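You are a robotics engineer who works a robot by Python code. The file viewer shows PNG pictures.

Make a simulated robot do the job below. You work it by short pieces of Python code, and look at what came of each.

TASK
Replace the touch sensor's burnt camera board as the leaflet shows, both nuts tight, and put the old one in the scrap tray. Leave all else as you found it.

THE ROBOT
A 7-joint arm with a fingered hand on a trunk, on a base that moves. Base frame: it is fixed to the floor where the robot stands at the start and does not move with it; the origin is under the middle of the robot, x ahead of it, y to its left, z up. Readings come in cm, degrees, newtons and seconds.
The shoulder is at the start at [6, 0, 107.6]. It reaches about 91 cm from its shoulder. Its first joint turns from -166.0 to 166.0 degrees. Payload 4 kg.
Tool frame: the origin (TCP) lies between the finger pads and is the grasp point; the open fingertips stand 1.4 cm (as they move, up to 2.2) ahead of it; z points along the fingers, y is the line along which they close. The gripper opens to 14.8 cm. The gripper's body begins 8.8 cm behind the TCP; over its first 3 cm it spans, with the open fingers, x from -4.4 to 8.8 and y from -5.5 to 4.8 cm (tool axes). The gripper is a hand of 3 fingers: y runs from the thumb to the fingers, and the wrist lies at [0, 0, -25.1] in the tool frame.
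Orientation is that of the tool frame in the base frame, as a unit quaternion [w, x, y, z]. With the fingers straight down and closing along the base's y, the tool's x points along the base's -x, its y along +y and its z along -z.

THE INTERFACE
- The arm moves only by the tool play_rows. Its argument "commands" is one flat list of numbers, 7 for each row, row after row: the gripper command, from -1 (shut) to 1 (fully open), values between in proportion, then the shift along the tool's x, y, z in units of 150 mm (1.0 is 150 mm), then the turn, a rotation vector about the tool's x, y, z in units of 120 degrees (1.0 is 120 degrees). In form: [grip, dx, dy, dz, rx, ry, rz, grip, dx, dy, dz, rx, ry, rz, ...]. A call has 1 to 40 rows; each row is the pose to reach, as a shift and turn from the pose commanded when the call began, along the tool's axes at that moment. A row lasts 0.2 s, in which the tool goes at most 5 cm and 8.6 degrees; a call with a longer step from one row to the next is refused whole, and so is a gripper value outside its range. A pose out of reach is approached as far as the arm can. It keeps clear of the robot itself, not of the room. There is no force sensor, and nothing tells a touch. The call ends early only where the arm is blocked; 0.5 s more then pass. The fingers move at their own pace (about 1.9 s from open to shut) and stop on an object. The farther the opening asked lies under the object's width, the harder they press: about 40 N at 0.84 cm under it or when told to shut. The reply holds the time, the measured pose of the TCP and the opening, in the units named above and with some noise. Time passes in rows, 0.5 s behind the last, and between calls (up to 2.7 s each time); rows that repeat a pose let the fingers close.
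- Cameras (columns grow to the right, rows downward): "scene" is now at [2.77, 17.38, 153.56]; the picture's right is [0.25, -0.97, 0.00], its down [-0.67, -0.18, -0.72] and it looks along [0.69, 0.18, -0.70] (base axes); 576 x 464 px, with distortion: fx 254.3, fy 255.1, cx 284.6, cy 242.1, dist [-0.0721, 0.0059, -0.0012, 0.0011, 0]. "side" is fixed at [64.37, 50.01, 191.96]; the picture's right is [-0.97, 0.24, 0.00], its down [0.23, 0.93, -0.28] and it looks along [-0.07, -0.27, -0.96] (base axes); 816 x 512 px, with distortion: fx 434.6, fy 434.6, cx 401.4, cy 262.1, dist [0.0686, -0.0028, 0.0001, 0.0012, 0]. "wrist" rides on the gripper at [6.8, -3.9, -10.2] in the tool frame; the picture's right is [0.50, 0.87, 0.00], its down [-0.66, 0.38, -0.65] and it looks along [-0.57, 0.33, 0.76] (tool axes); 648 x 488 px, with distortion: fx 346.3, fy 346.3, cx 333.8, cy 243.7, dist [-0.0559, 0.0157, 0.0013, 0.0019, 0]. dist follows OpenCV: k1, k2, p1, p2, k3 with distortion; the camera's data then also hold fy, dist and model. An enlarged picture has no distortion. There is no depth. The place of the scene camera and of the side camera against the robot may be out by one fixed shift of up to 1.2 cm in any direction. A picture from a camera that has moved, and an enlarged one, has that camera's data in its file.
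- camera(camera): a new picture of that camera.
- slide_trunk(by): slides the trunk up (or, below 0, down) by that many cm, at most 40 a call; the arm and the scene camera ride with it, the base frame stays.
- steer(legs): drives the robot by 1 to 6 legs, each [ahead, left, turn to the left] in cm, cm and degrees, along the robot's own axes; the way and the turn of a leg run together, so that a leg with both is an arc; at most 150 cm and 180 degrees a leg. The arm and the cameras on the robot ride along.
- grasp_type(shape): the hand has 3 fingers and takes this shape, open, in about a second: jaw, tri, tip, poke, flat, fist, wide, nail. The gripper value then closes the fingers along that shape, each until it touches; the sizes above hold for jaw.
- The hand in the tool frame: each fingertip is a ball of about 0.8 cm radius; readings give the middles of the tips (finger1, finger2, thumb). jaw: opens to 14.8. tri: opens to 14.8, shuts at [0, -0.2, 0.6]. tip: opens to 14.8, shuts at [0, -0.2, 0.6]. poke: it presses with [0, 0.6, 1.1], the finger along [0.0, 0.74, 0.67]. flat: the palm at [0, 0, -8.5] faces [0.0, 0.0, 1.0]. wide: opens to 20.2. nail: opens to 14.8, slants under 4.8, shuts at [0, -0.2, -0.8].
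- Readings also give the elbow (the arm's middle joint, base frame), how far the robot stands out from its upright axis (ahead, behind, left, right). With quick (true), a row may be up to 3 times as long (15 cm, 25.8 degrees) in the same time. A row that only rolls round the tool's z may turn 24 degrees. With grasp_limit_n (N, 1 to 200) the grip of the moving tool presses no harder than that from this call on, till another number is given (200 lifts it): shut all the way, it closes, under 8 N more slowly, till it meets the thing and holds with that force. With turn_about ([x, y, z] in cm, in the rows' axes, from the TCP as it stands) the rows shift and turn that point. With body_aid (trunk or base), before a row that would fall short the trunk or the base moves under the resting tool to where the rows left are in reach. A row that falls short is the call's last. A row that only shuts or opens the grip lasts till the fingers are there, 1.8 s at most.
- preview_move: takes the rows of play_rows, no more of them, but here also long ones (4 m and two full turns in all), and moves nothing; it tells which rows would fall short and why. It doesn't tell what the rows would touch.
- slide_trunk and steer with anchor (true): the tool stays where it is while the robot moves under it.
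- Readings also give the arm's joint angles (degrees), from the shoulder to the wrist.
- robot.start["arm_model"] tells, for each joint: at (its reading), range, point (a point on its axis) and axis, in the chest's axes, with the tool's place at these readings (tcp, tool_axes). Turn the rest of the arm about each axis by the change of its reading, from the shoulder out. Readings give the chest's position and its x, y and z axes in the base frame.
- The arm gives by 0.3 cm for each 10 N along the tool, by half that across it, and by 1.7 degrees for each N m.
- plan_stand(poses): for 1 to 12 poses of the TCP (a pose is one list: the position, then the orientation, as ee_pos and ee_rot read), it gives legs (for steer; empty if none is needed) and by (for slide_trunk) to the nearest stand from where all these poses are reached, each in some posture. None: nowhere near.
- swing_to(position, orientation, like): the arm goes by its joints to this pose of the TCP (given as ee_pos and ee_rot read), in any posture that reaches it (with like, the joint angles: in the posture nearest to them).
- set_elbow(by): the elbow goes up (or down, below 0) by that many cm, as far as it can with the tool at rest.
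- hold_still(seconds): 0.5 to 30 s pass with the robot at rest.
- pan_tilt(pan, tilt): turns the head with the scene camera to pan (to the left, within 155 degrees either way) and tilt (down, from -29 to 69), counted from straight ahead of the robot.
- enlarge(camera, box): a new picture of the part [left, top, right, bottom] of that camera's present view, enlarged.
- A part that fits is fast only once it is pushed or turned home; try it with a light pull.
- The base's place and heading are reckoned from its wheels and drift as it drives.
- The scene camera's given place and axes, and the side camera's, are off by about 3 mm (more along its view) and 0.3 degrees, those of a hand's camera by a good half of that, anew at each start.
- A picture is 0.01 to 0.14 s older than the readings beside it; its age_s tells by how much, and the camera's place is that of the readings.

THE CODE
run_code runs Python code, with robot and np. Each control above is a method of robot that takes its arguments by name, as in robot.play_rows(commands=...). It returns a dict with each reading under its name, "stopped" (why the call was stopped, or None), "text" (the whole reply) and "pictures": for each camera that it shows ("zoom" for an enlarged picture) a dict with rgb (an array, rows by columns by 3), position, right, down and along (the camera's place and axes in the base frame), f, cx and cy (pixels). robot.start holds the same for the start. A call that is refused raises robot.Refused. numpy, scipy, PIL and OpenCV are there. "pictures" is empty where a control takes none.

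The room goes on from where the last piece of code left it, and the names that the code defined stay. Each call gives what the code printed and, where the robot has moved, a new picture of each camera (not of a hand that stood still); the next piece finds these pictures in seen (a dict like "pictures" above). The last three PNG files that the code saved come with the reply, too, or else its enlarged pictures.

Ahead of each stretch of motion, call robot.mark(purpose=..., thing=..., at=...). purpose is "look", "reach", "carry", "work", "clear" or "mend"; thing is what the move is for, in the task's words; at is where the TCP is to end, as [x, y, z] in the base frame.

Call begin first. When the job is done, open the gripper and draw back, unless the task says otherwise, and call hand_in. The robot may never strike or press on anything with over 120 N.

Request:
begin()

```text
The code runs in /workdir/runs/start0.
time_s: 0.0
ee_pos: [31.1, -15.75, 105.11]
ee_rot: [-0.001, -0.001, 1.0, 0.0]
grip_width: 14.82
shape: jaw
fingertips: [[7.04, 4.1, 0.6], [-7.04, 4.15, 0.53], [-0.03, -8.22, 0.64]]
joint angles: [24.2, -7.7, -7.3, 124.3, -1.1, 63.3, -121.0]
elbow: [4.89, -0.12, 141.25]
trunk travel left (down, up): [-51.1, 7.9]
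robot x, y, heading: [0.2, -0.41, -0.2]
stands out: [39.4, 28.5, 34.0, 26.1]
chest position: [-0.06, 0.01, 107.58]
chest axes: [[1.0, 0.0, 0.0], [0.0, 1.0, 0.0], [0.0, 0.0, 1.0]]
head pan, tilt: [14.6, 44.2]
at 0 s; pictures: scene, wrist, side
```

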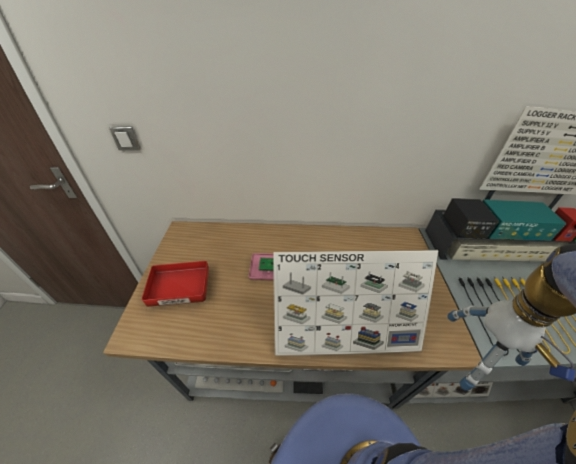

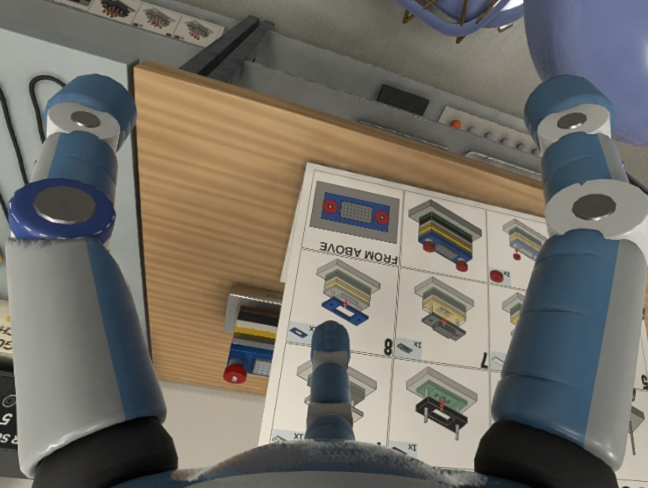

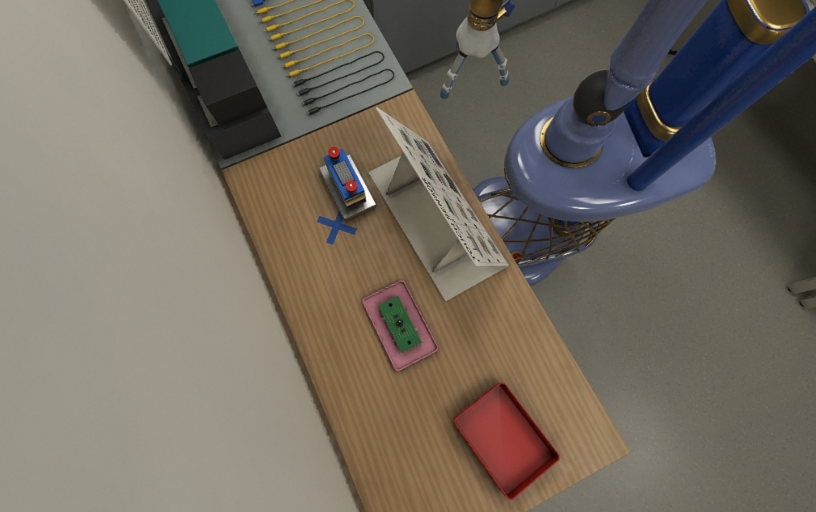

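```python
from PIL import Image
import pprint
print(robot.start.keys())
pprint.pprint(robot.start['arm_model'])
def sv(r,name,key='zoom'):
    Image.fromarray(r['pictures'][key]['rgb']).save(name)
r=robot.enlarge(camera='scene',box=[268,245,442,360]); sv(r,'a.png'); print(r['text']); print({k:v for k,v in r['pictures']['zoom'].items() if k!='rgb'}, r['pictures']['zoom']['rgb'].shape)
r=robot.enlarge(camera='side',box=[300,135,400,235]); sv(r,'b.png')
r=robot.enlarge(camera='side',box=[350,275,450,375]); sv(r,'c.png')
```

```text
dict_keys(['stopped', 'text', 'time_s', 'ee_pos', 'ee_rot', 'grip_width', 'shape', 'fingertips', 'joint angles', 'elbow', 'trunk travel left (down, up)', 'robot x, y, heading', 'stands out', 'chest position', 'chest axes', 'head pan, tilt', 'pictures', 'arm_model'])
{'at': [24.17, -7.67, -7.34, 124.3, -1.09, 63.31, -120.96],
 'axis': [[0.0, 0.0, -1.0],
          [0.4095, 0.9123, 0.0],
          [-0.1218, 0.0546, 0.991],
          [0.5216, 0.853, 0.0171],
          [0.7662, -0.4595, -0.4491],
          [0.5144, 0.8576, 0.0001],
          [0.0, 0.0001, -1.0]],
 'point': [[6.0, 0.0, -16.17],
           [6.0, 0.0, 0.02],
           [4.77, 0.55, 10.03],
           [4.98, -0.06, 33.86],
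           [14.28, -5.72, 32.47],
           [31.13, -15.82, 22.6],
           [31.13, -15.82, 15.6]],
 'range': [[-164.0, 164.0],
           [-84.0, 118.0],
           [-147.0, 147.0],
           [2.0, 147.0],
           [-164.0, 164.0],
           [-115.0, 115.0],
           [-172.0, 172.0]],
 'slides': [False, False, False, False, False, False, False],
 'tcp': [31.13, -15.82, -2.47],
 'tool_axes': [[-1.0, 0.0, 0.0], [0.0, 1.0, 0.0001], [0.0, 0.0001, -1.0]]}
3.18 times; it has an f, cx and cy of its own
{'position': array([  2.77,  17.38, 153.56]), 'right': array([ 0.2522, -0.9677,  0.    ]), 'down': array([-0.6742, -0.1757, -0.7174]), 'along': array([ 0.6942,  0.1809, -0.6967]), 'f': 807.6, 'cx': 53.7, 'cy': 30.1, 'age_s': 0.033} (461, 576, 3)
at 0 s; pictures: a.png, b.png, c.png
```

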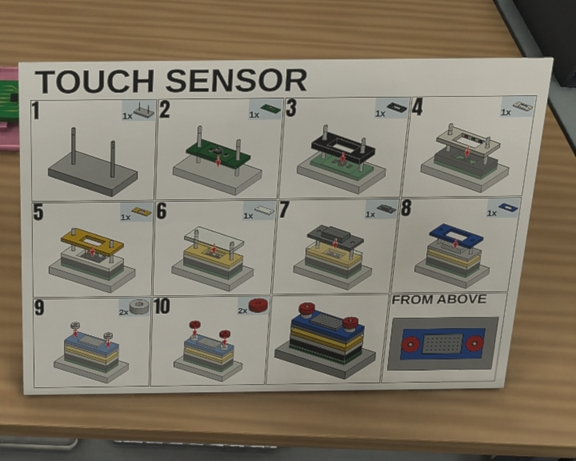

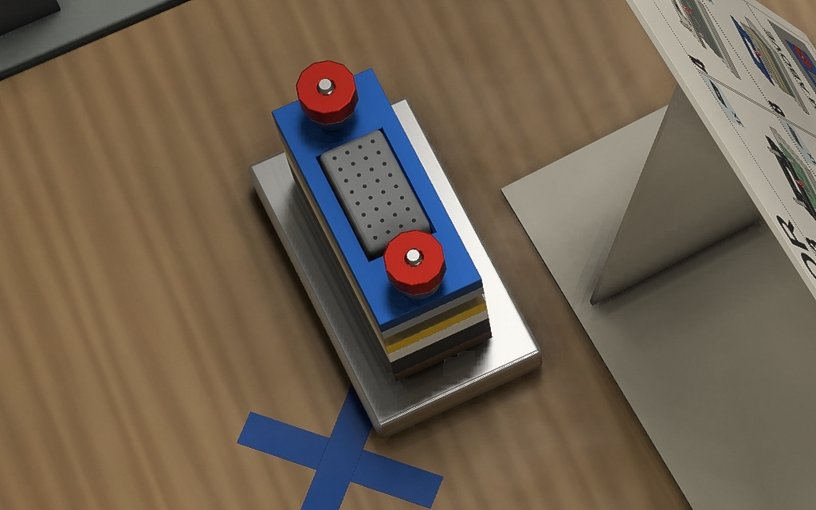

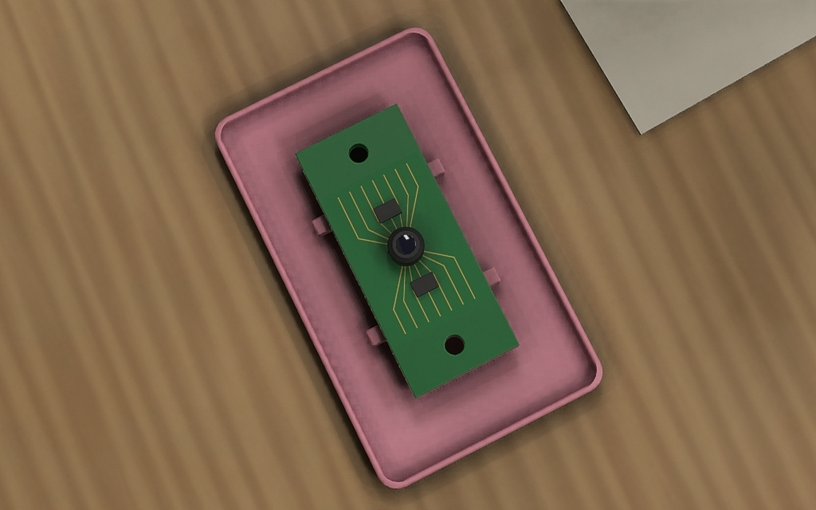

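```python
def big(r,name,s=1.6):
    im=Image.fromarray(r['pictures']['zoom']['rgb']); im.resize((int(im.width*s),int(im.height*s)),Image.LANCZOS).save(name)
r=robot.enlarge(camera='scene',box=[275,260,360,325]); big(r,'a.png',2)
r=robot.enlarge(camera='scene',box=[352,260,437,325]); big(r,'b.png',2)
r=robot.enlarge(camera='scene',box=[275,300,360,360]); big(r,'c.png',2)
```

```text
at 0 s; pictures: a.png, b.png, c.png
```

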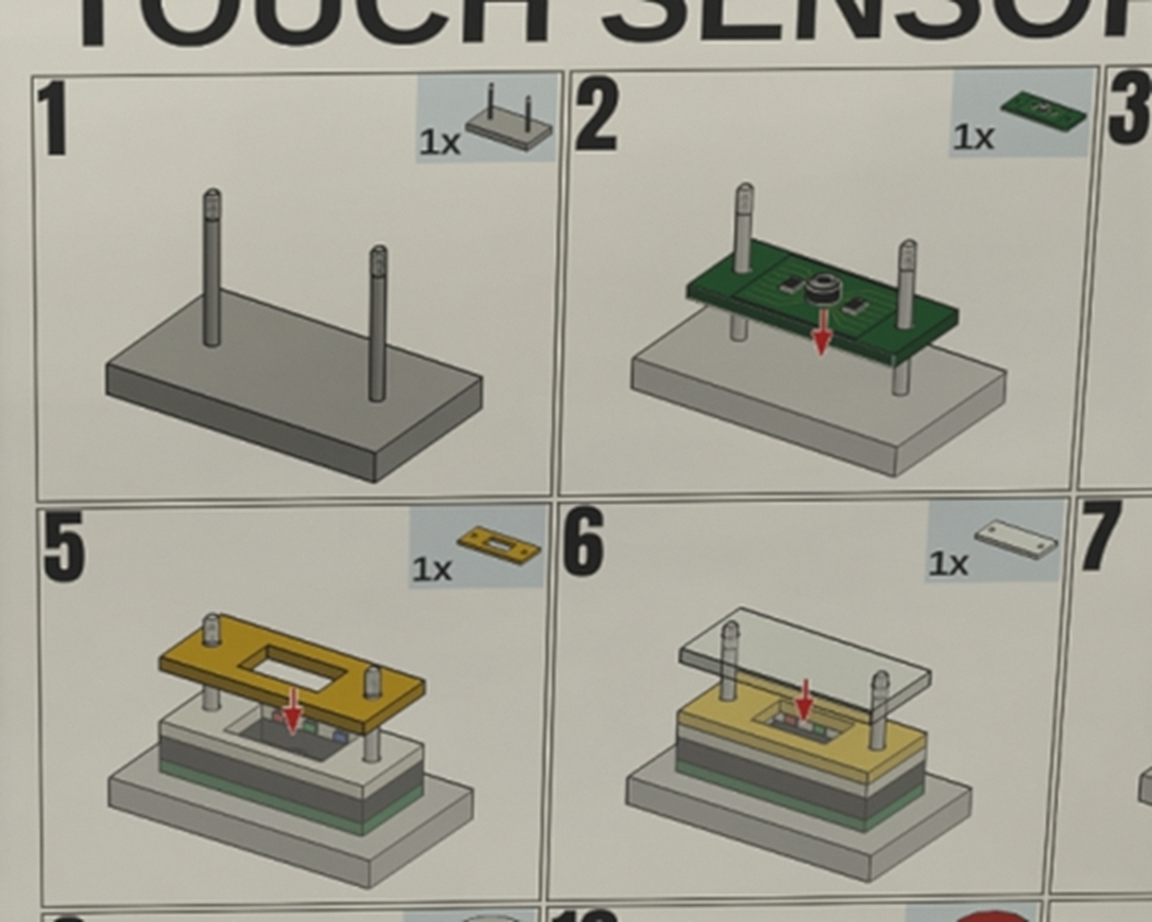

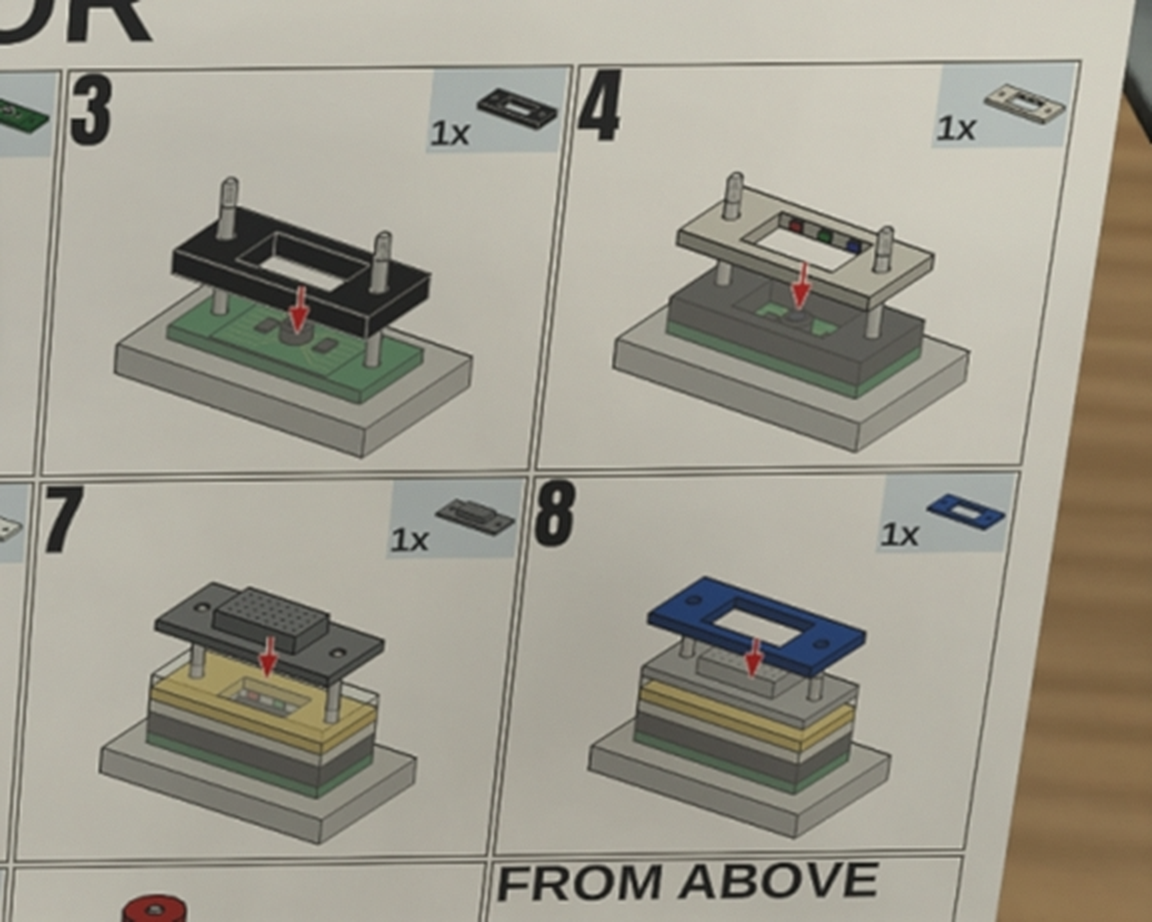

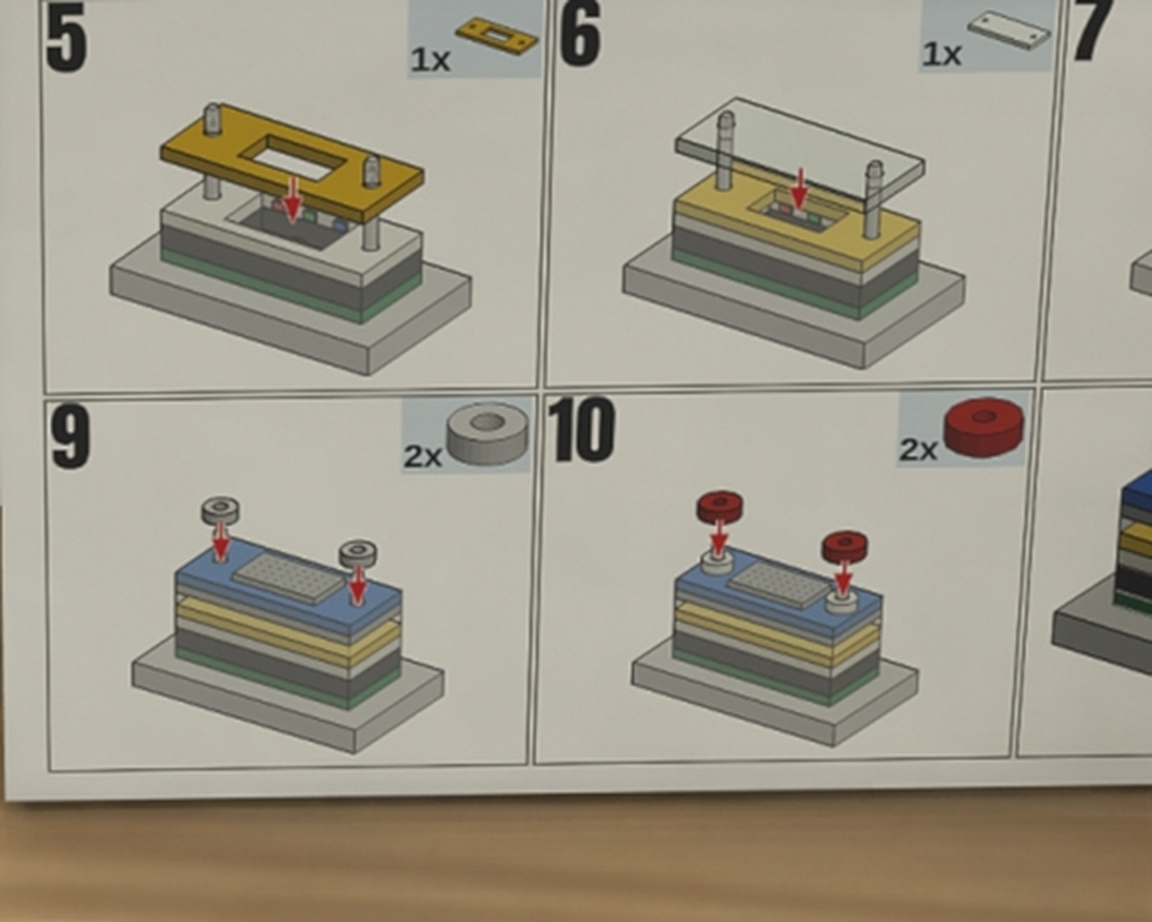

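```python
r=robot.enlarge(camera='scene',box=[345,300,430,360]); big(r,'a.png',2)
r=robot.enlarge(camera='wrist',box=[195,275,325,395]); big(r,'b.png',1.5)
r=robot.enlarge(camera='wrist',box=[290,160,540,350]); im=Image.fromarray(r['pictures']['zoom']['rgb']).rotate(180); im.resize((im.width*2,im.height*2),Image.LANCZOS).save('c.png')
```

```text
at 0 s; pictures: a.png, b.png, c.png
```

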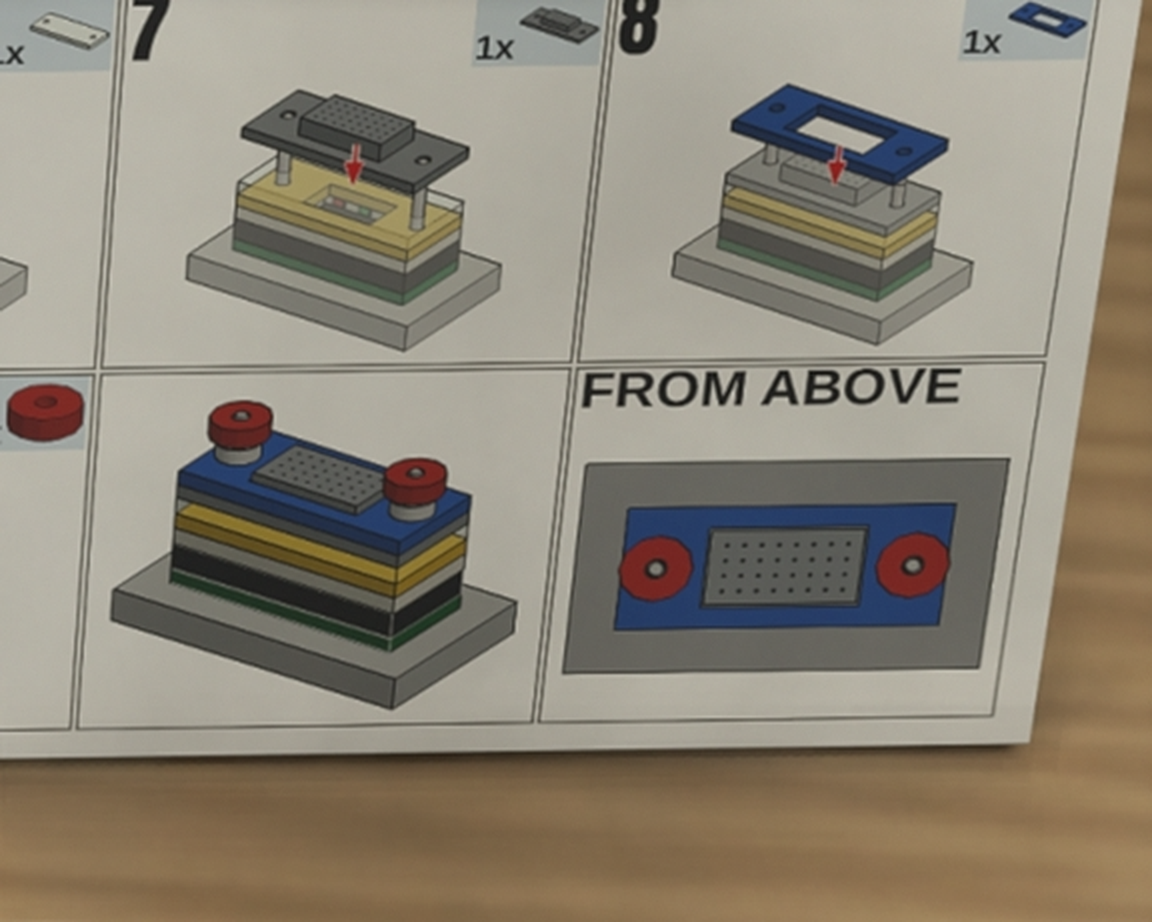

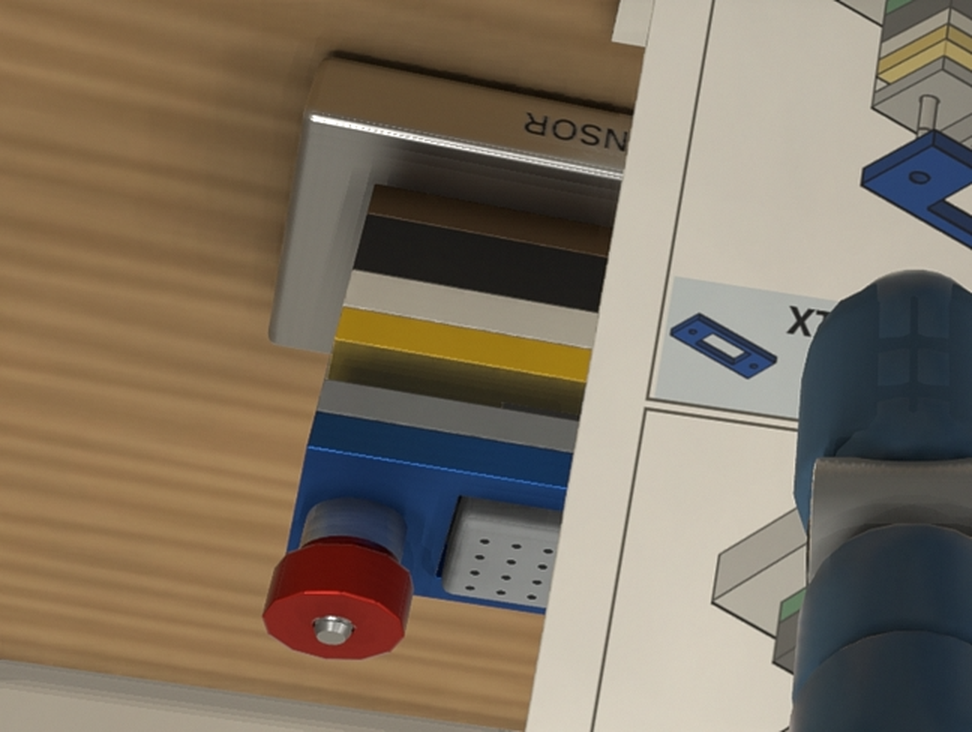

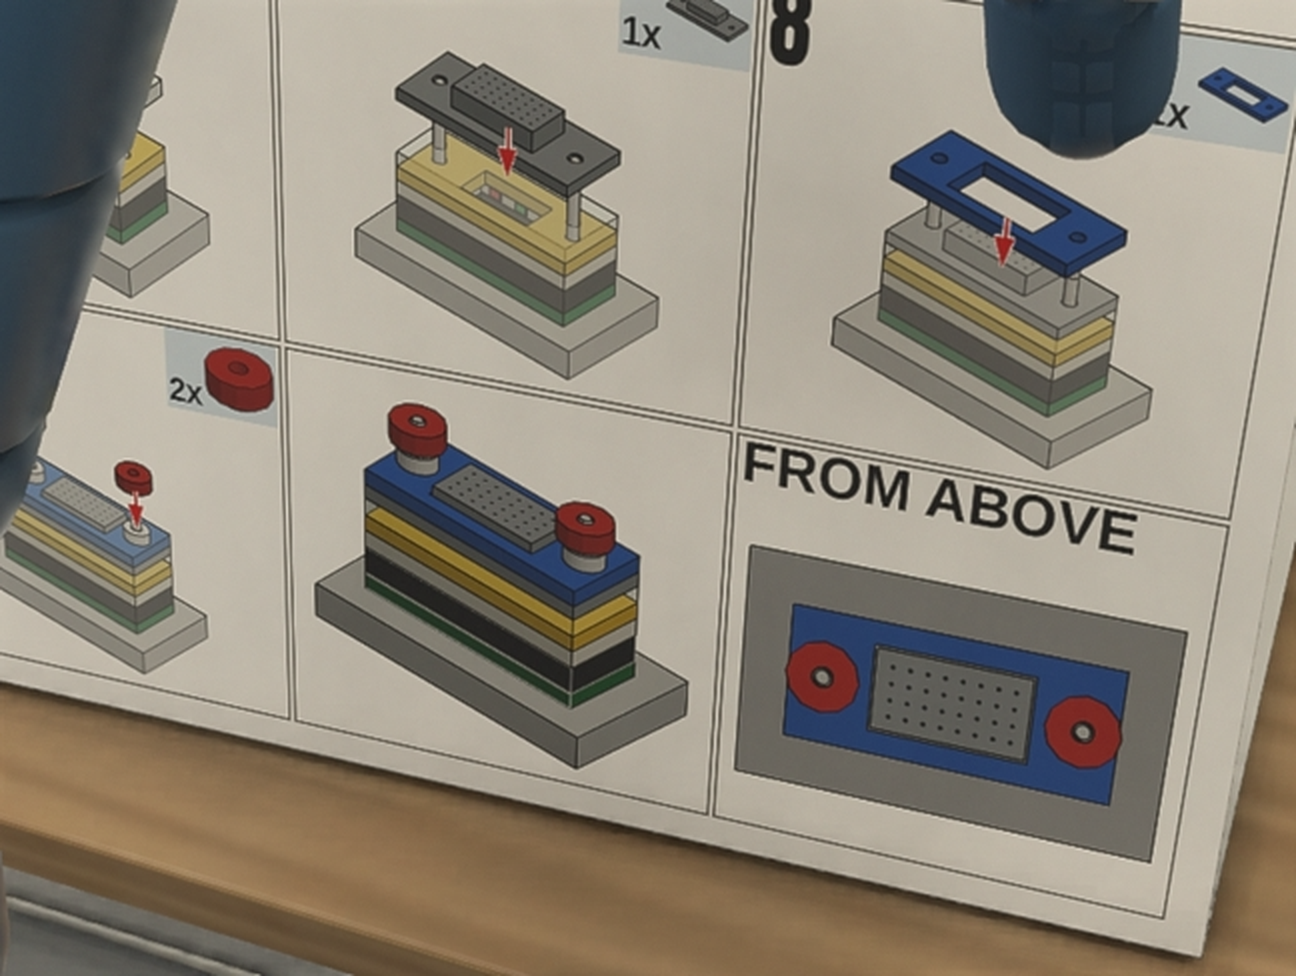

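```python
import cv2, json
from scipy.spatial.transform import Rotation as Rot
from scipy.optimize import least_squares
np.set_printoptions(precision=3,suppress=True,linewidth=160)
def ray(p,u,v):
    if 'dist' in p and p['dist'] is not None:
        K=np.array([[p['f'],0,p['cx']],[0,p.get('fy',p['f']),p['cy']],[0,0,1.]])
        x,y=cv2.undistortPoints(np.array([[[u,v]]],float),K,np.array(p['dist'],float)).ravel()
    else:
        x,y=(u-p['cx'])/p['f'],(v-p['cy'])/p['f']
    d=np.array(p['right'])*x+np.array(p['down'])*y+np.array(p['along'])
    return np.array(p['position'],float),d/np.linalg.norm(d)
def onz(p,u,v,z):
    o,d=ray(p,u,v); return o+d*(z-o[2])/d[2]
def tri(*obs):
    A=np.zeros((3,3));b=np.zeros(3);rs=[]
    for p,u,v in obs:
        o,d=ray(p,u,v);M=np.eye(3)-np.outer(d,d);A+=M;b+=M@o;rs.append((M,o))
    X=np.linalg.solve(A,b)
    return X,[round(float(np.linalg.norm(M@(X-o))),2) for M,o in rs]
def proj(p,X):
    X=np.atleast_2d(X)-np.array(p['position'])
    c=np.stack([X@np.array(p['right']),X@np.array(p['down']),X@np.array(p['along'])],1)
    if 'dist' in p and p['dist'] is not None:
        K=np.array([[p['f'],0,p['cx']],[0,p.get('fy',p['f']),p['cy']],[0,0,1.]])
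        return cv2.projectPoints(c,np.zeros(3),np.zeros(3),K,np.array(p['dist'],float))[0].reshape(-1,2)
    return np.stack([p['cx']+p['f']*c[:,0]/c[:,2],p['cy']+p['f']*c[:,1]/c[:,2]],1)
S0=robot.start['pictures']
for k in S0: print(k,{a:b for a,b in S0[k].items() if a!='rgb'})
def zoom(cam,box,name=None):
    r=robot.enlarge(camera=cam,box=[int(round(x)) for x in box]); p=r['pictures']['zoom']
    if name: Image.fromarray(p['rgb']).save(name)
    return p
zs=zoom('side',[300,135,400,235]); zw=zoom('wrist',[195,275,325,395]); zb=zoom('side',[350,275,450,375])
print('stud R',tri((zs,325,86),(zw,332/1.5,633/1.5)))
print('blue corner',tri((zs,371,69),(zw,308/1.5,447/1.5)))
print('base top corner',tri((zs,406,101),(zw,309/1.5,118/1.5)))
sc,sd,wr=S0['scene'],S0['side'],S0['wrist']
print('table corner R front',tri((sd,413,90),(wr,136,64),(sc,481,366)))
print('table corner L front',tri((sd,629,453),(sc,105,353)))
print('table corner R back',tri((sd,223,171),(sc,420,229)))
print('leaf top R',tri((sd,377,109),(sc,438,251)))
print('leaf top L',tri((sd,476,265),(sc,274,252)))
print('leaf bot L',tri((sd,508,265),(sc,275,355)))
print('leaf bot R',tri((wr,307,163),(sc,422,352)))
```

```text
scene {'position': array([  2.77,  17.38, 153.56]), 'right': array([ 0.252, -0.968,  0.   ]), 'down': array([-0.674, -0.176, -0.717]), 'along': array([ 0.694,  0.181, -0.697]), 'f': 254.3, 'cx': 284.6, 'cy': 242.1, 'fy': 255.1, 'dist': array([-0.072,  0.006, -0.001,  0.001,  0.   ]), 'model': 'radial', 'age_s': 0.033}
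wrist {'position': array([ 24.28, -19.62, 115.21]), 'right': array([-0.501,  0.866,  0.   ]), 'down': array([0.655, 0.379, 0.654]), 'along': array([ 0.566,  0.328, -0.756]), 'f': 346.3, 'cx': 333.8, 'cy': 243.7, 'fy': 346.3, 'dist': array([-0.056,  0.016,  0.001,  0.002,  0.   ]), 'model': 'radial', 'age_s': 0.04}
side {'position': array([ 64.37,  50.01, 191.96]), 'right': array([-0.972,  0.236,  0.   ]), 'down': array([ 0.227,  0.933, -0.28 ]), 'along': array([-0.066, -0.272, -0.96 ]), 'f': 434.6, 'cx': 401.4, 'cy': 262.1, 'fy': 434.6, 'dist': array([ 0.069, -0.003,  0.   ,  0.001,  0.   ]), 'model': 'radial', 'age_s': 0.097}
stud R (array([67.274, -9.932, 93.47 ]), [0.32, 0.32])
blue corner (array([ 64.876, -11.898,  90.909]), [0.32, 0.32])
base top corner (array([ 63.472, -14.024,  83.691]), [0.28, 0.28])
table corner R front (array([ 40.666, -31.945,  80.258]), [0.85, 0.25, 0.76])
table corner L front (array([16.632, 75.343, 81.021]), [0.21, 0.21])
table corner R back (array([ 99.312, -19.848,  79.962]), [0.17, 0.17])
leaf top R (array([ 55.455,  -9.758, 107.514]), [0.1, 0.1])
leaf top L (array([ 44.133,  30.59 , 108.133]), [0.27, 0.27])
leaf bot L (array([29.7  , 26.673, 82.191]), [0.51, 0.51])
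leaf bot R (array([ 40.427, -13.431,  82.236]), [0.21, 0.21])
at 0 s; pictures: 011_zoom.png, 012_zoom.png, 013_zoom.png
```

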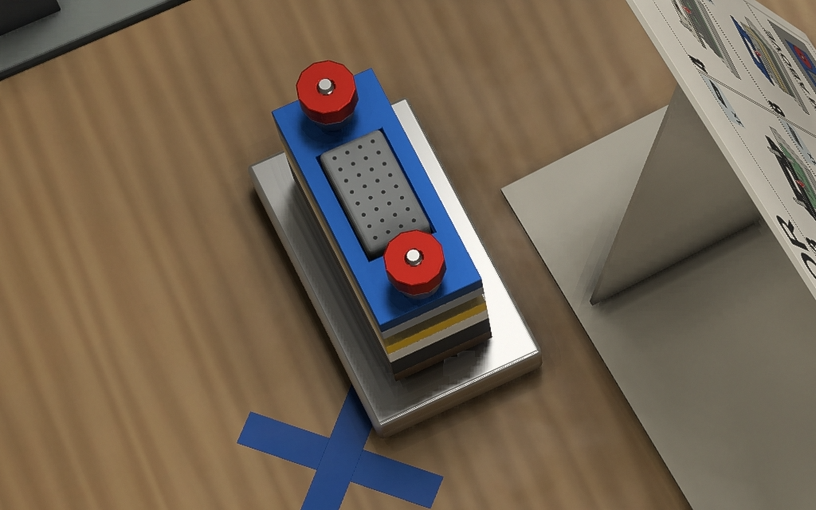

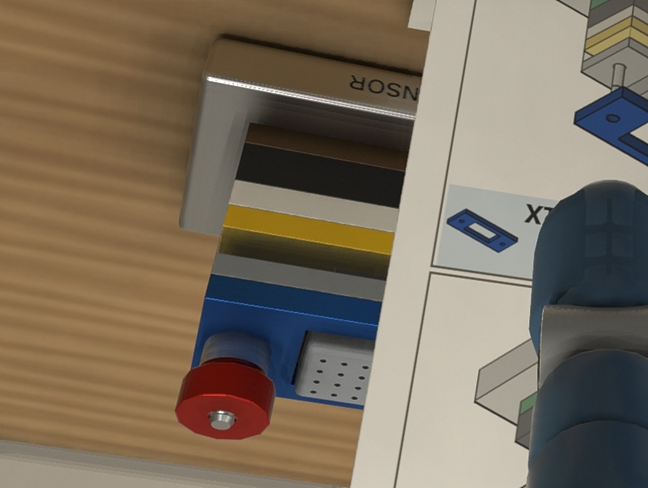

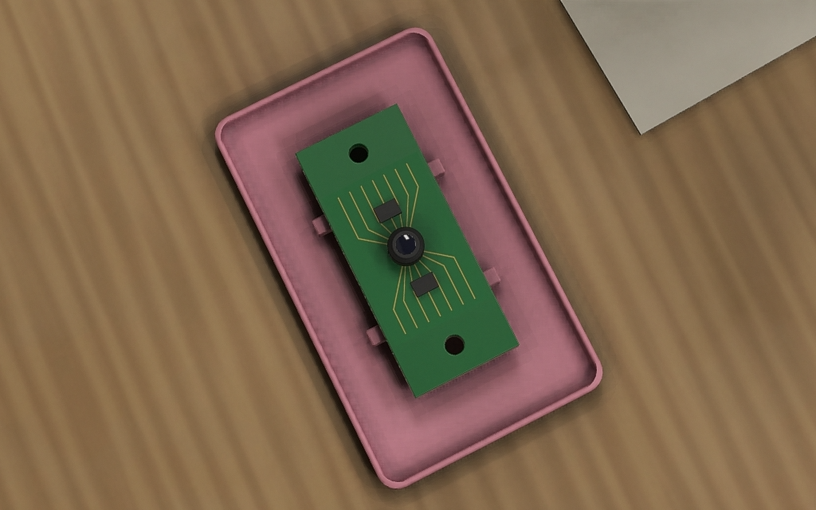

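```python
# heights of the layers along the stack's front-right edge, from the wrist view
C=np.array([64.876,-11.898])
def hgt(p,u,v,xy):
    o,d=ray(p,u,v); t=((xy-o[:2])@d[:2])/(d[:2]@d[:2]); return (o+d*t)
o,d=ray(zw,308/1.5,447/1.5); C=hgt(zw,308/1.5,447/1.5,C)[:2]
for n,(u,v) in dict(bot=(374,185),brown=(367,213),black=(352,270),white=(342,307),yel=(334,338),clear=(324,380),grey=(316,411),blue=(308,447)).items():
    print(n,hgt(zw,u/1.5,v/1.5,C))
print('blue corners',[onz(zs,*q,90.9) for q in [(371,69),(272,112),(382,331),(483,283)]])
print('studs',[onz(zs,*q,93.5) for q in [(325,86),(413,257)]])
print('nut dia',np.linalg.norm(onz(zs,384,261,93.2)-onz(zs,445,261,93.2)))
print('base',[onz(zs,*q,83.7) for q in [(406,101),(249,167),(378,428),(541,353)]])
print('X',onz(zs,340,462,81.8))
print('board',[onz(zb,*q,84) for q in [(397,104),(295,153),(416,397),(518,347),(358,153),(454,344)]])
print('scrap',[onz(sd,*q,86) for q in [(503,383),(454,421),(511,499),(559,459)]])
print('foot',[onz(sd,*q,82) for q in [(369,172),(447,300)]])
zoom('side',[430,0,530,110],'a.png'); zoom('side',[450,60,740,300],'b.png'); zoom('scene',[440,245,576,400],'c.png')
```

```text
bot [ 64.832 -11.674  83.627]
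brown [ 64.831 -11.668  84.463]
black [ 64.831 -11.672  86.106]
white [ 64.833 -11.68   87.129]
yel [ 64.833 -11.679  87.96 ]
clear [ 64.829 -11.66   89.046]
grey [ 64.829 -11.659  89.826]
blue [ 64.824 -11.632  90.702]
blue corners [array([ 65.019, -12.246,  90.9  ]), array([ 70.396, -11.019,  90.9  ]), array([67.393,  2.15 , 90.9  ]), array([62.006,  0.796, 90.9  ])]
studs [array([ 67.412, -10.25 ,  93.5  ]), array([65.072, -0.087, 93.5  ])]
nut dia 2.9653003076842297
base [array([ 63.604, -14.304,  83.7  ]), array([ 72.655, -12.388,  83.7  ]), array([68.913,  4.074, 83.7  ]), array([59.73 ,  1.948, 83.7  ])]
X [71.326  4.681 81.8  ]
board [array([59.875, 27.68 , 84.   ]), array([65.312, 28.881, 84.   ]), array([62.317, 41.709, 84.   ]), array([57.015, 40.577, 84.   ]), array([62.307, 29.611, 84.   ]), array([59.959, 39.715, 84.   ])]
scrap [array([41.015, 54.032, 86.   ]), array([54.348, 59.346, 86.   ]), array([46.745, 76.978, 86.   ]), array([34.07 , 71.953, 86.   ])]
foot [array([59.417, -8.829, 82.   ]), array([47.818, 31.425, 82.   ])]
at 0 s; pictures: a.png, b.png, c.png
```

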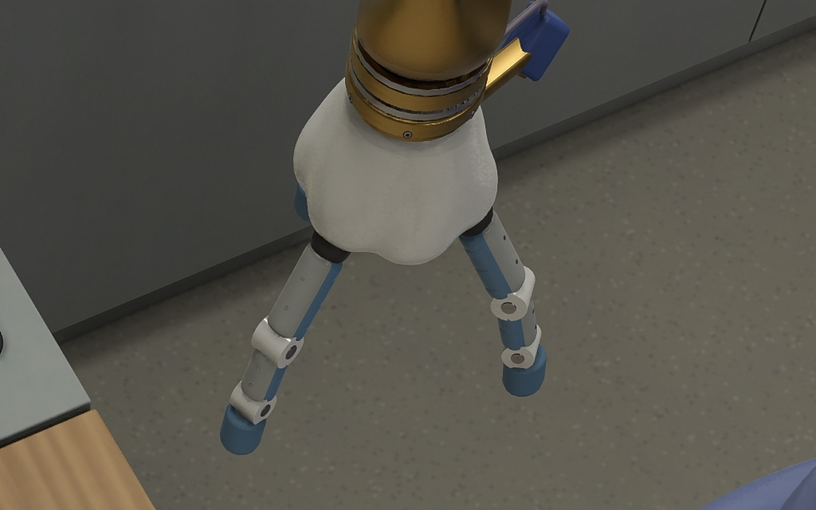

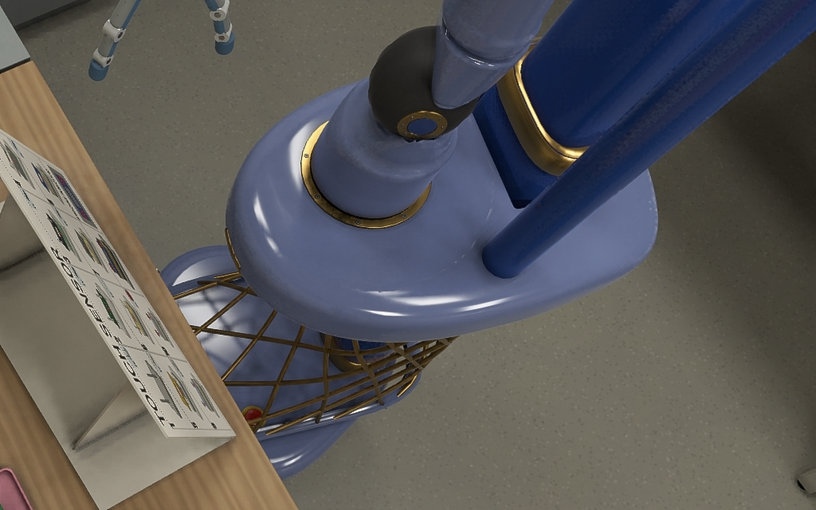

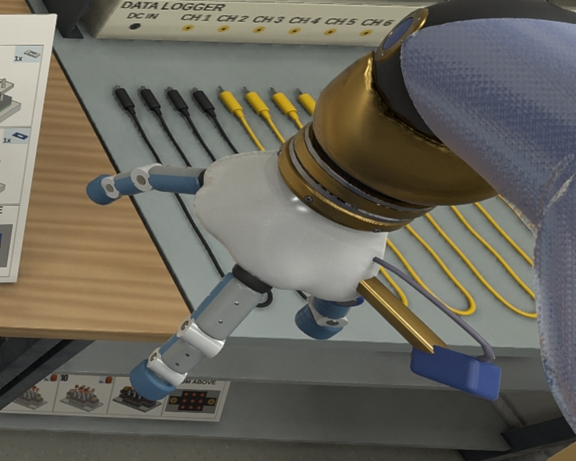

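```python
zoom('wrist',[330,0,648,200],'a.png'); zoom('scene',[130,340,470,464],'b.png'); zoom('scene',[130,240,300,320],'c.png')
for z in (5,15,25): print(z,'base lobe side',onz(sd,472,190,z),onz(sd,490,177,z),onz(sd,535,283,z),'wrist',onz(wr,460,37,z))
for z in (84,88,91): print(z,'chest',onz(sd,505,160,z),onz(sd,520,198,z),onz(sd,600,221,z),onz(sd,715,165,z))
print('shelf front L',[onz(sc,190,397,z) for z in (0,10,20)], 'R',[onz(sc,392,408,z) for z in (0,10,20)])
print('leg R',tri((sc,392,409),(wr,268,24)))
def quat(R):
    q=Rot.from_matrix(R).as_quat(); return [float(q[3]),float(q[0]),float(q[1]),float(q[2])]
def Rdown(yaw):  # yaw 0: tool y along +Y ; turned about the vertical, to the left
    return Rot.from_euler('z',yaw,degrees=True).as_matrix()@np.diag([-1.,1,-1])
poses=[[67.4,-10.1,94]+quat(Rdown(-77)),[67.3,-5,85.8]+quat(Rdown(-77)),[62,35,85]+quat(Rdown(-77)),[44,65,86]+quat(Rdown(-70))]
print(robot.plan_stand(poses=poses)['text'])
```

```text
5 base lobe side [ 11.02  -29.446   5.   ] [  0.958 -33.85    5.   ] [-3.202 20.087  5.   ] wrist [22.224 20.186  5.   ]
15 base lobe side [ 13.873 -25.196  15.   ] [  4.35  -29.364  15.   ] [ 0.412 21.687 15.   ] wrist [22.41  16.574 15.   ]
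25 base lobe side [ 16.727 -20.946  25.   ] [  7.742 -24.879  25.   ] [ 4.027 23.288 25.   ] wrist [22.597 12.962 25.   ]
84 chest [22.304 -2.356 84.   ] [21.78   9.475 84.   ] [ 3.753 20.754 84.   ] [-30.494  12.895  84.   ]
88 chest [23.863 -0.416 88.   ] [23.358 10.977 88.   ] [ 5.999 21.838 88.   ] [-26.979  14.27   88.   ]
91 chest [25.032  1.039 91.   ] [24.541 12.103 91.   ] [ 7.684 22.651 91.   ] [-24.343  15.302  91.   ]
shelf front L [array([25.341, 76.789,  0.   ]), array([23.871, 72.92 , 10.   ]), array([22.401, 69.051, 20.   ])] R [array([ 47.509, -30.069,   0.   ]), array([ 44.596, -26.979,  10.   ]), array([ 41.683, -23.889,  20.   ])]
leg R (array([ 45.685, -27.952,   6.35 ]), [0.52, 0.52])
legs: [[7.5, 15.0, 0.0], [0.0, 0.0, 15.0]]
by: 0.0
at 0 s; pictures: scene, wrist, side, a.png, b.png, c.png
```

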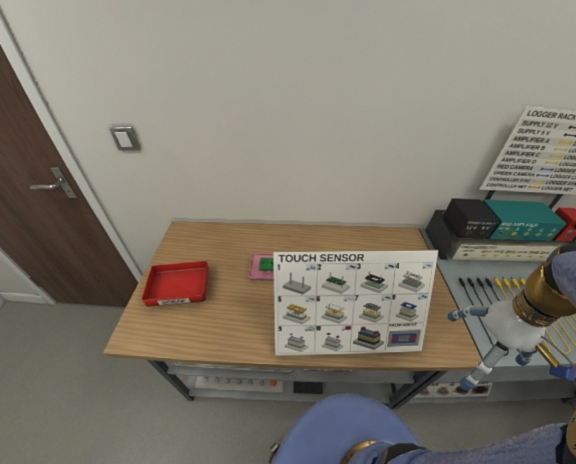

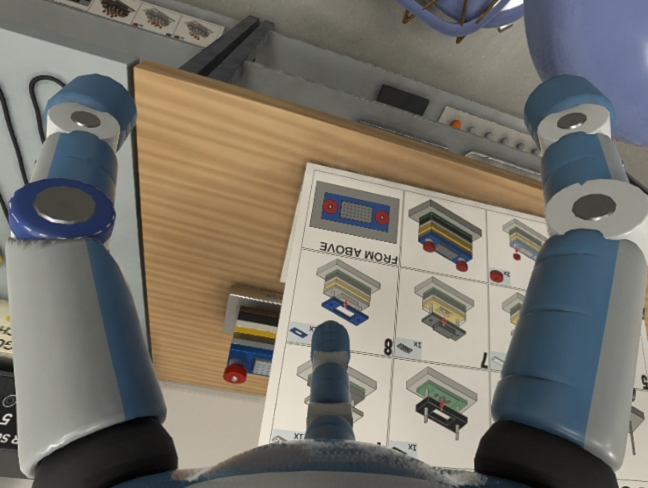

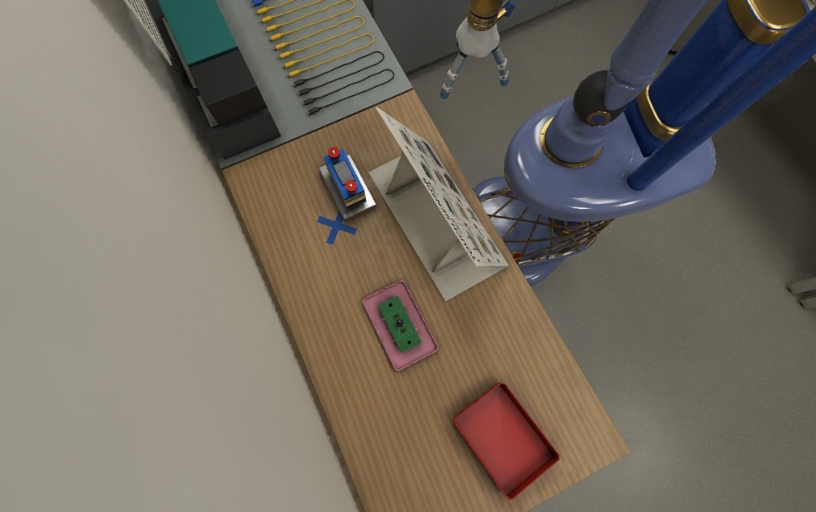

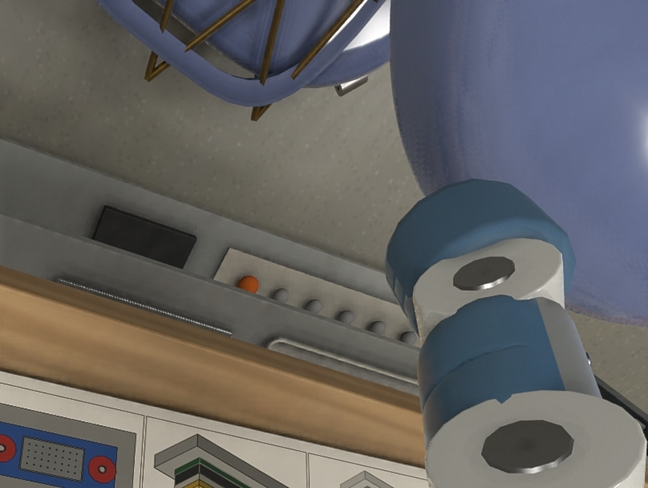

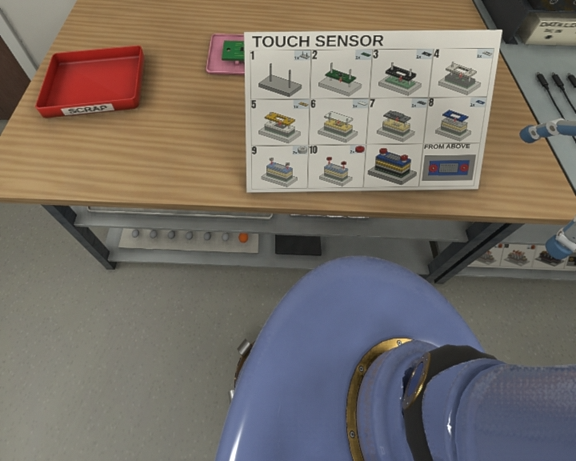

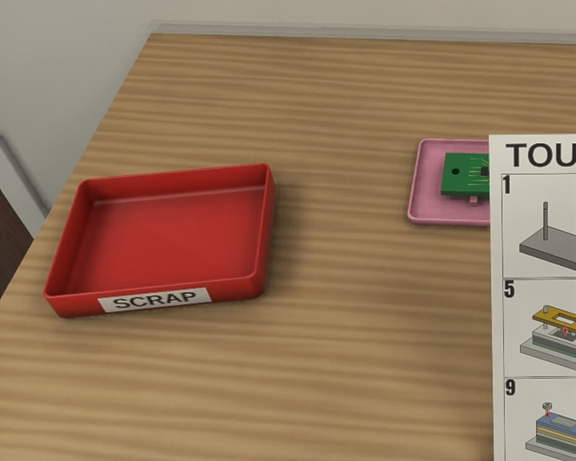

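```python
robot.mark(purpose='reach',thing='right nut of the touch sensor',at=[67.4,-10.1,94.0])
r=robot.slide_trunk(by=7.5); print(r['text'])
r=robot.steer(legs=[[2.4,12.6,0]]); print(r['text'])
r=robot.camera(camera='wrist'); print(r.keys(), r['text'])
```

```text
time_s: 1.5
ee_pos: [31.0, -15.82, 112.47]
ee_rot: [-0.001, -0.001, 1.0, 0.0]
grip_width: 14.82
shape: jaw
fingertips: [[7.04, 4.1, 0.6], [-7.04, 4.15, 0.53], [-0.03, -8.22, 0.64]]
joint angles: [24.5, -7.8, -7.0, 124.2, -1.0, 63.6, -121.0]
elbow: [4.85, 0.22, 148.56]
trunk travel left (down, up): [-58.6, 0.4]
robot x, y, heading: [0.2, -0.41, -0.2]
stands out: [39.4, 28.5, 34.0, 26.1]
chest position: [-0.01, -0.06, 114.74]
chest axes: [[1.0, 0.0, 0.0001], [0.0, 1.0, -0.0001], [-0.0001, 0.0001, 1.0]]
head pan, tilt: [14.6, 44.2]
time_s: 3.5
ee_pos: [33.35, -3.22, 112.59]
ee_rot: [0.0, 0.003, 1.0, 0.0]
grip_width: 14.82
shape: jaw
fingertips: [[7.04, 4.1, 0.6], [-7.04, 4.15, 0.53], [-0.03, -8.22, 0.64]]
joint angles: [24.5, -7.8, -7.0, 124.1, -1.0, 63.7, -121.0]
elbow: [7.39, 12.71, 148.7]
trunk travel left (down, up): [-58.4, 0.6]
robot x, y, heading: [2.47, 12.92, -0.1]
stands out: [39.4, 31.2, 34.0, 28.9]
chest position: [2.26, 12.74, 115.02]
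chest axes: [[1.0, -0.0041, 0.0], [0.0041, 1.0, -0.0002], [0.0, 0.0002, 1.0]]
head pan, tilt: [14.6, 44.2]
dict_keys(['stopped', 'text', 'taken', 'pictures']) taken
at 3 s; pictures: scene, wrist, side
```

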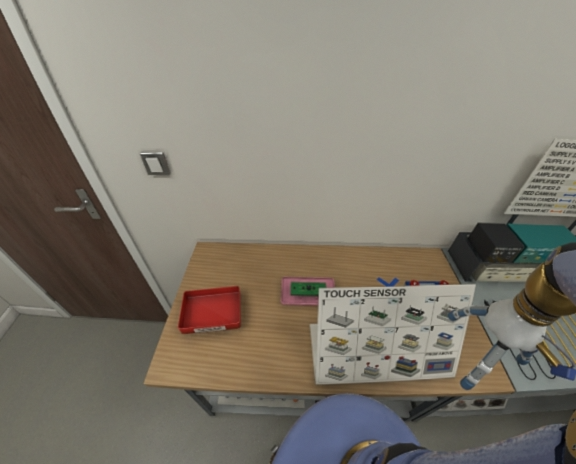

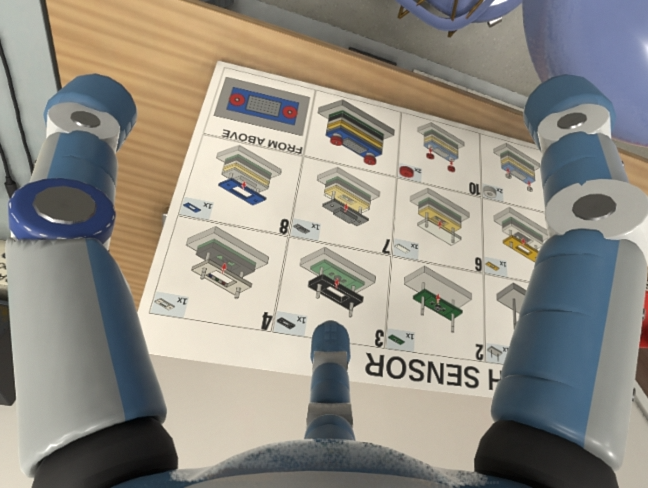

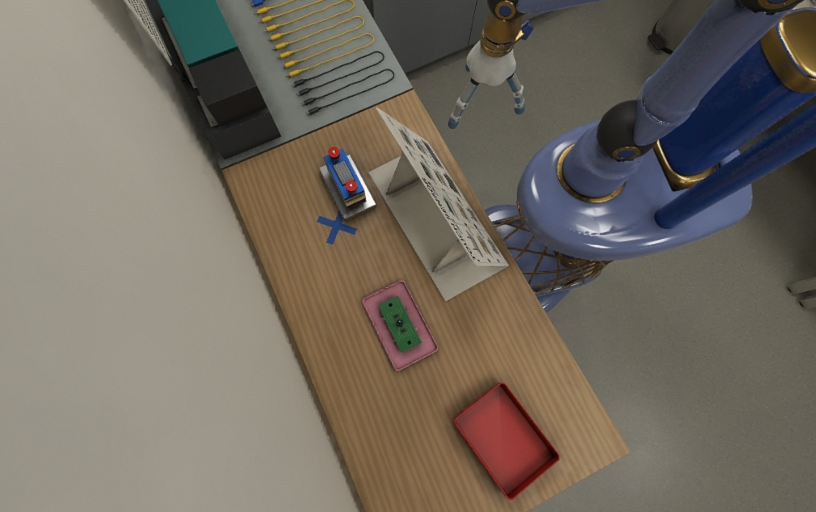

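```python
P=[];A=[]
for i in range(8):
    p=robot.camera(camera='wrist')['pictures']['wrist']; P.append(p['position']); A.append(np.r_[p['right'],p['along']])
print(np.array(P)); print(np.array(A))
def Rq(q): return Rot.from_quat([q[1],q[2],q[3],q[0]]).as_matrix()
ST=dict(p=np.array([33.37,-3.2,112.58]),R=Rdown(-0.1),yaw=-0.1,g=1.0)
def gw(w): return float(np.clip(w/14.8*2-1,-1,1))
def make(wps,v=16,w=38,smooth=0.5,gv=1.0):
    """wps: dicts p,yaw,g, optional v,w,T. Returns sampled [x,y,z,yaw,g] each 0.2 s"""
    cur=np.r_[ST['p'],ST['yaw'],ST['g']]; ts=[0.];Q=[cur]
    for k in wps:
        n=Q[-1].copy()
        if 'p' in k: n[:3]=k['p']
        if 'dz' in k: n[2]+=k['dz']
        if 'yaw' in k: n[3]=k['yaw']
        if 'g' in k: n[4]=k['g']
        d=n-Q[-1]
        T=max(np.linalg.norm(d[:3])/k.get('v',v),abs(d[3])/k.get('w',w),abs(d[4])/gv,k.get('T',0),1e-3)
        ts.append(ts[-1]+T);Q.append(n)
    Q=np.array(Q);ts=np.array(ts)
    N=int(np.ceil((ts[-1]+smooth)/0.2-1e-6)); sc_=(N*0.2-smooth)/ts[-1]; ts=ts*sc_
    out=[]
    for i in range(1,N+1):
        tt=i*0.2-np.linspace(0,smooth,21)
        out.append([np.interp(tt,ts,Q[:,j]).mean() for j in range(5)])
    out=np.array(out); out[-1]=Q[-1]
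    return out
def torows(S):
    rows=[]
    for s in S:
        d=ST['R'].T@(s[:3]-ST['p'])
        rows+=[float(np.clip(s[4],-1,1)),*map(float,d/15),0.,0.,float(-(s[3]-ST['yaw'])/120)]
    return rows
LOG=[]
def yawof(R): return np.degrees(np.arctan2(-R[0,1],R[1,1]))
def rep(r):
    R=Rq(r['ee_rot']); e=Rot.from_matrix(R@ST['R'].T).as_rotvec(degrees=True)
    print('t',r['time_s'],'pos',r['ee_pos'],'err',np.array(r['ee_pos'])-ST['p'],'yaw %.1f'%ST['yaw'],'roterr',e.round(2),'w',r['grip_width'],'j',r['joint angles'],'elb',r['elbow'],'chestz',r['chest position'][2],'STOP' if r['stopped'] else '',r['stopped'] or '')
    print('   tips',r['fingertips'])
def play(S,**kw):
    S=np.array(S)
    for i in range(0,len(S),40):
        s=S[i:i+40]
        r=robot.play_rows(commands=torows(s),**kw)
        ST['R']=Rot.from_euler('z',s[-1,3]-ST['yaw'],degrees=True).as_matrix()@ST['R']
        ST.update(p=s[-1,:3].copy(),yaw=float(s[-1,3]),g=float(s[-1,4]))
        LOG.append((dict(ST),{k:v for k,v in r.items() if k!='pictures'})); rep(r)
        if r['stopped'] or 'short' in r['text']: print(r['text']); raise RuntimeError('stopped')
    return r
def go(wps,v=16,w=38,smooth=0.5,gv=1.0,**kw): return play(make(wps,v,w,smooth,gv),**kw)
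def prev(wps,**kw):
    S=make(wps,**kw); print(len(S),'rows'); r=robot.preview_move(commands=torows(S[:40])); print(r['text'])
prev([dict(p=[50,0,114],yaw=-55,g=gw(9)),dict(p=[62,1,113],yaw=-95),dict(p=[64,1,104],yaw=-120)])
```

```text
[[ 26.61  -7.07 122.7 ]
 [ 26.61  -7.07 122.7 ]
 [ 26.61  -7.07 122.7 ]
 [ 26.61  -7.07 122.7 ]
 [ 26.61  -7.07 122.7 ]
 [ 26.61  -7.07 122.7 ]
 [ 26.61  -7.07 122.7 ]
 [ 26.61  -7.07 122.7 ]]
[[-0.497  0.868 -0.001  0.568  0.324 -0.757]
 [-0.497  0.868 -0.001  0.568  0.324 -0.757]
 [-0.497  0.868 -0.001  0.568  0.324 -0.757]
 [-0.497  0.868 -0.001  0.568  0.324 -0.757]
 [-0.497  0.868 -0.001  0.568  0.324 -0.757]
 [-0.497  0.868 -0.001  0.568  0.324 -0.757]
 [-0.497  0.868 -0.001  0.568  0.324 -0.757]
 [-0.497  0.868 -0.001  0.568  0.324 -0.757]]
19 rows
every row is in reach
fingertips at the last pose, as now bent (base frame): [[71.2, 5.0, 103.4], [64.0, -7.3, 103.4], [57.0, 5.0, 103.4]]
at 3 s; pictures: scene, wrist, side
```

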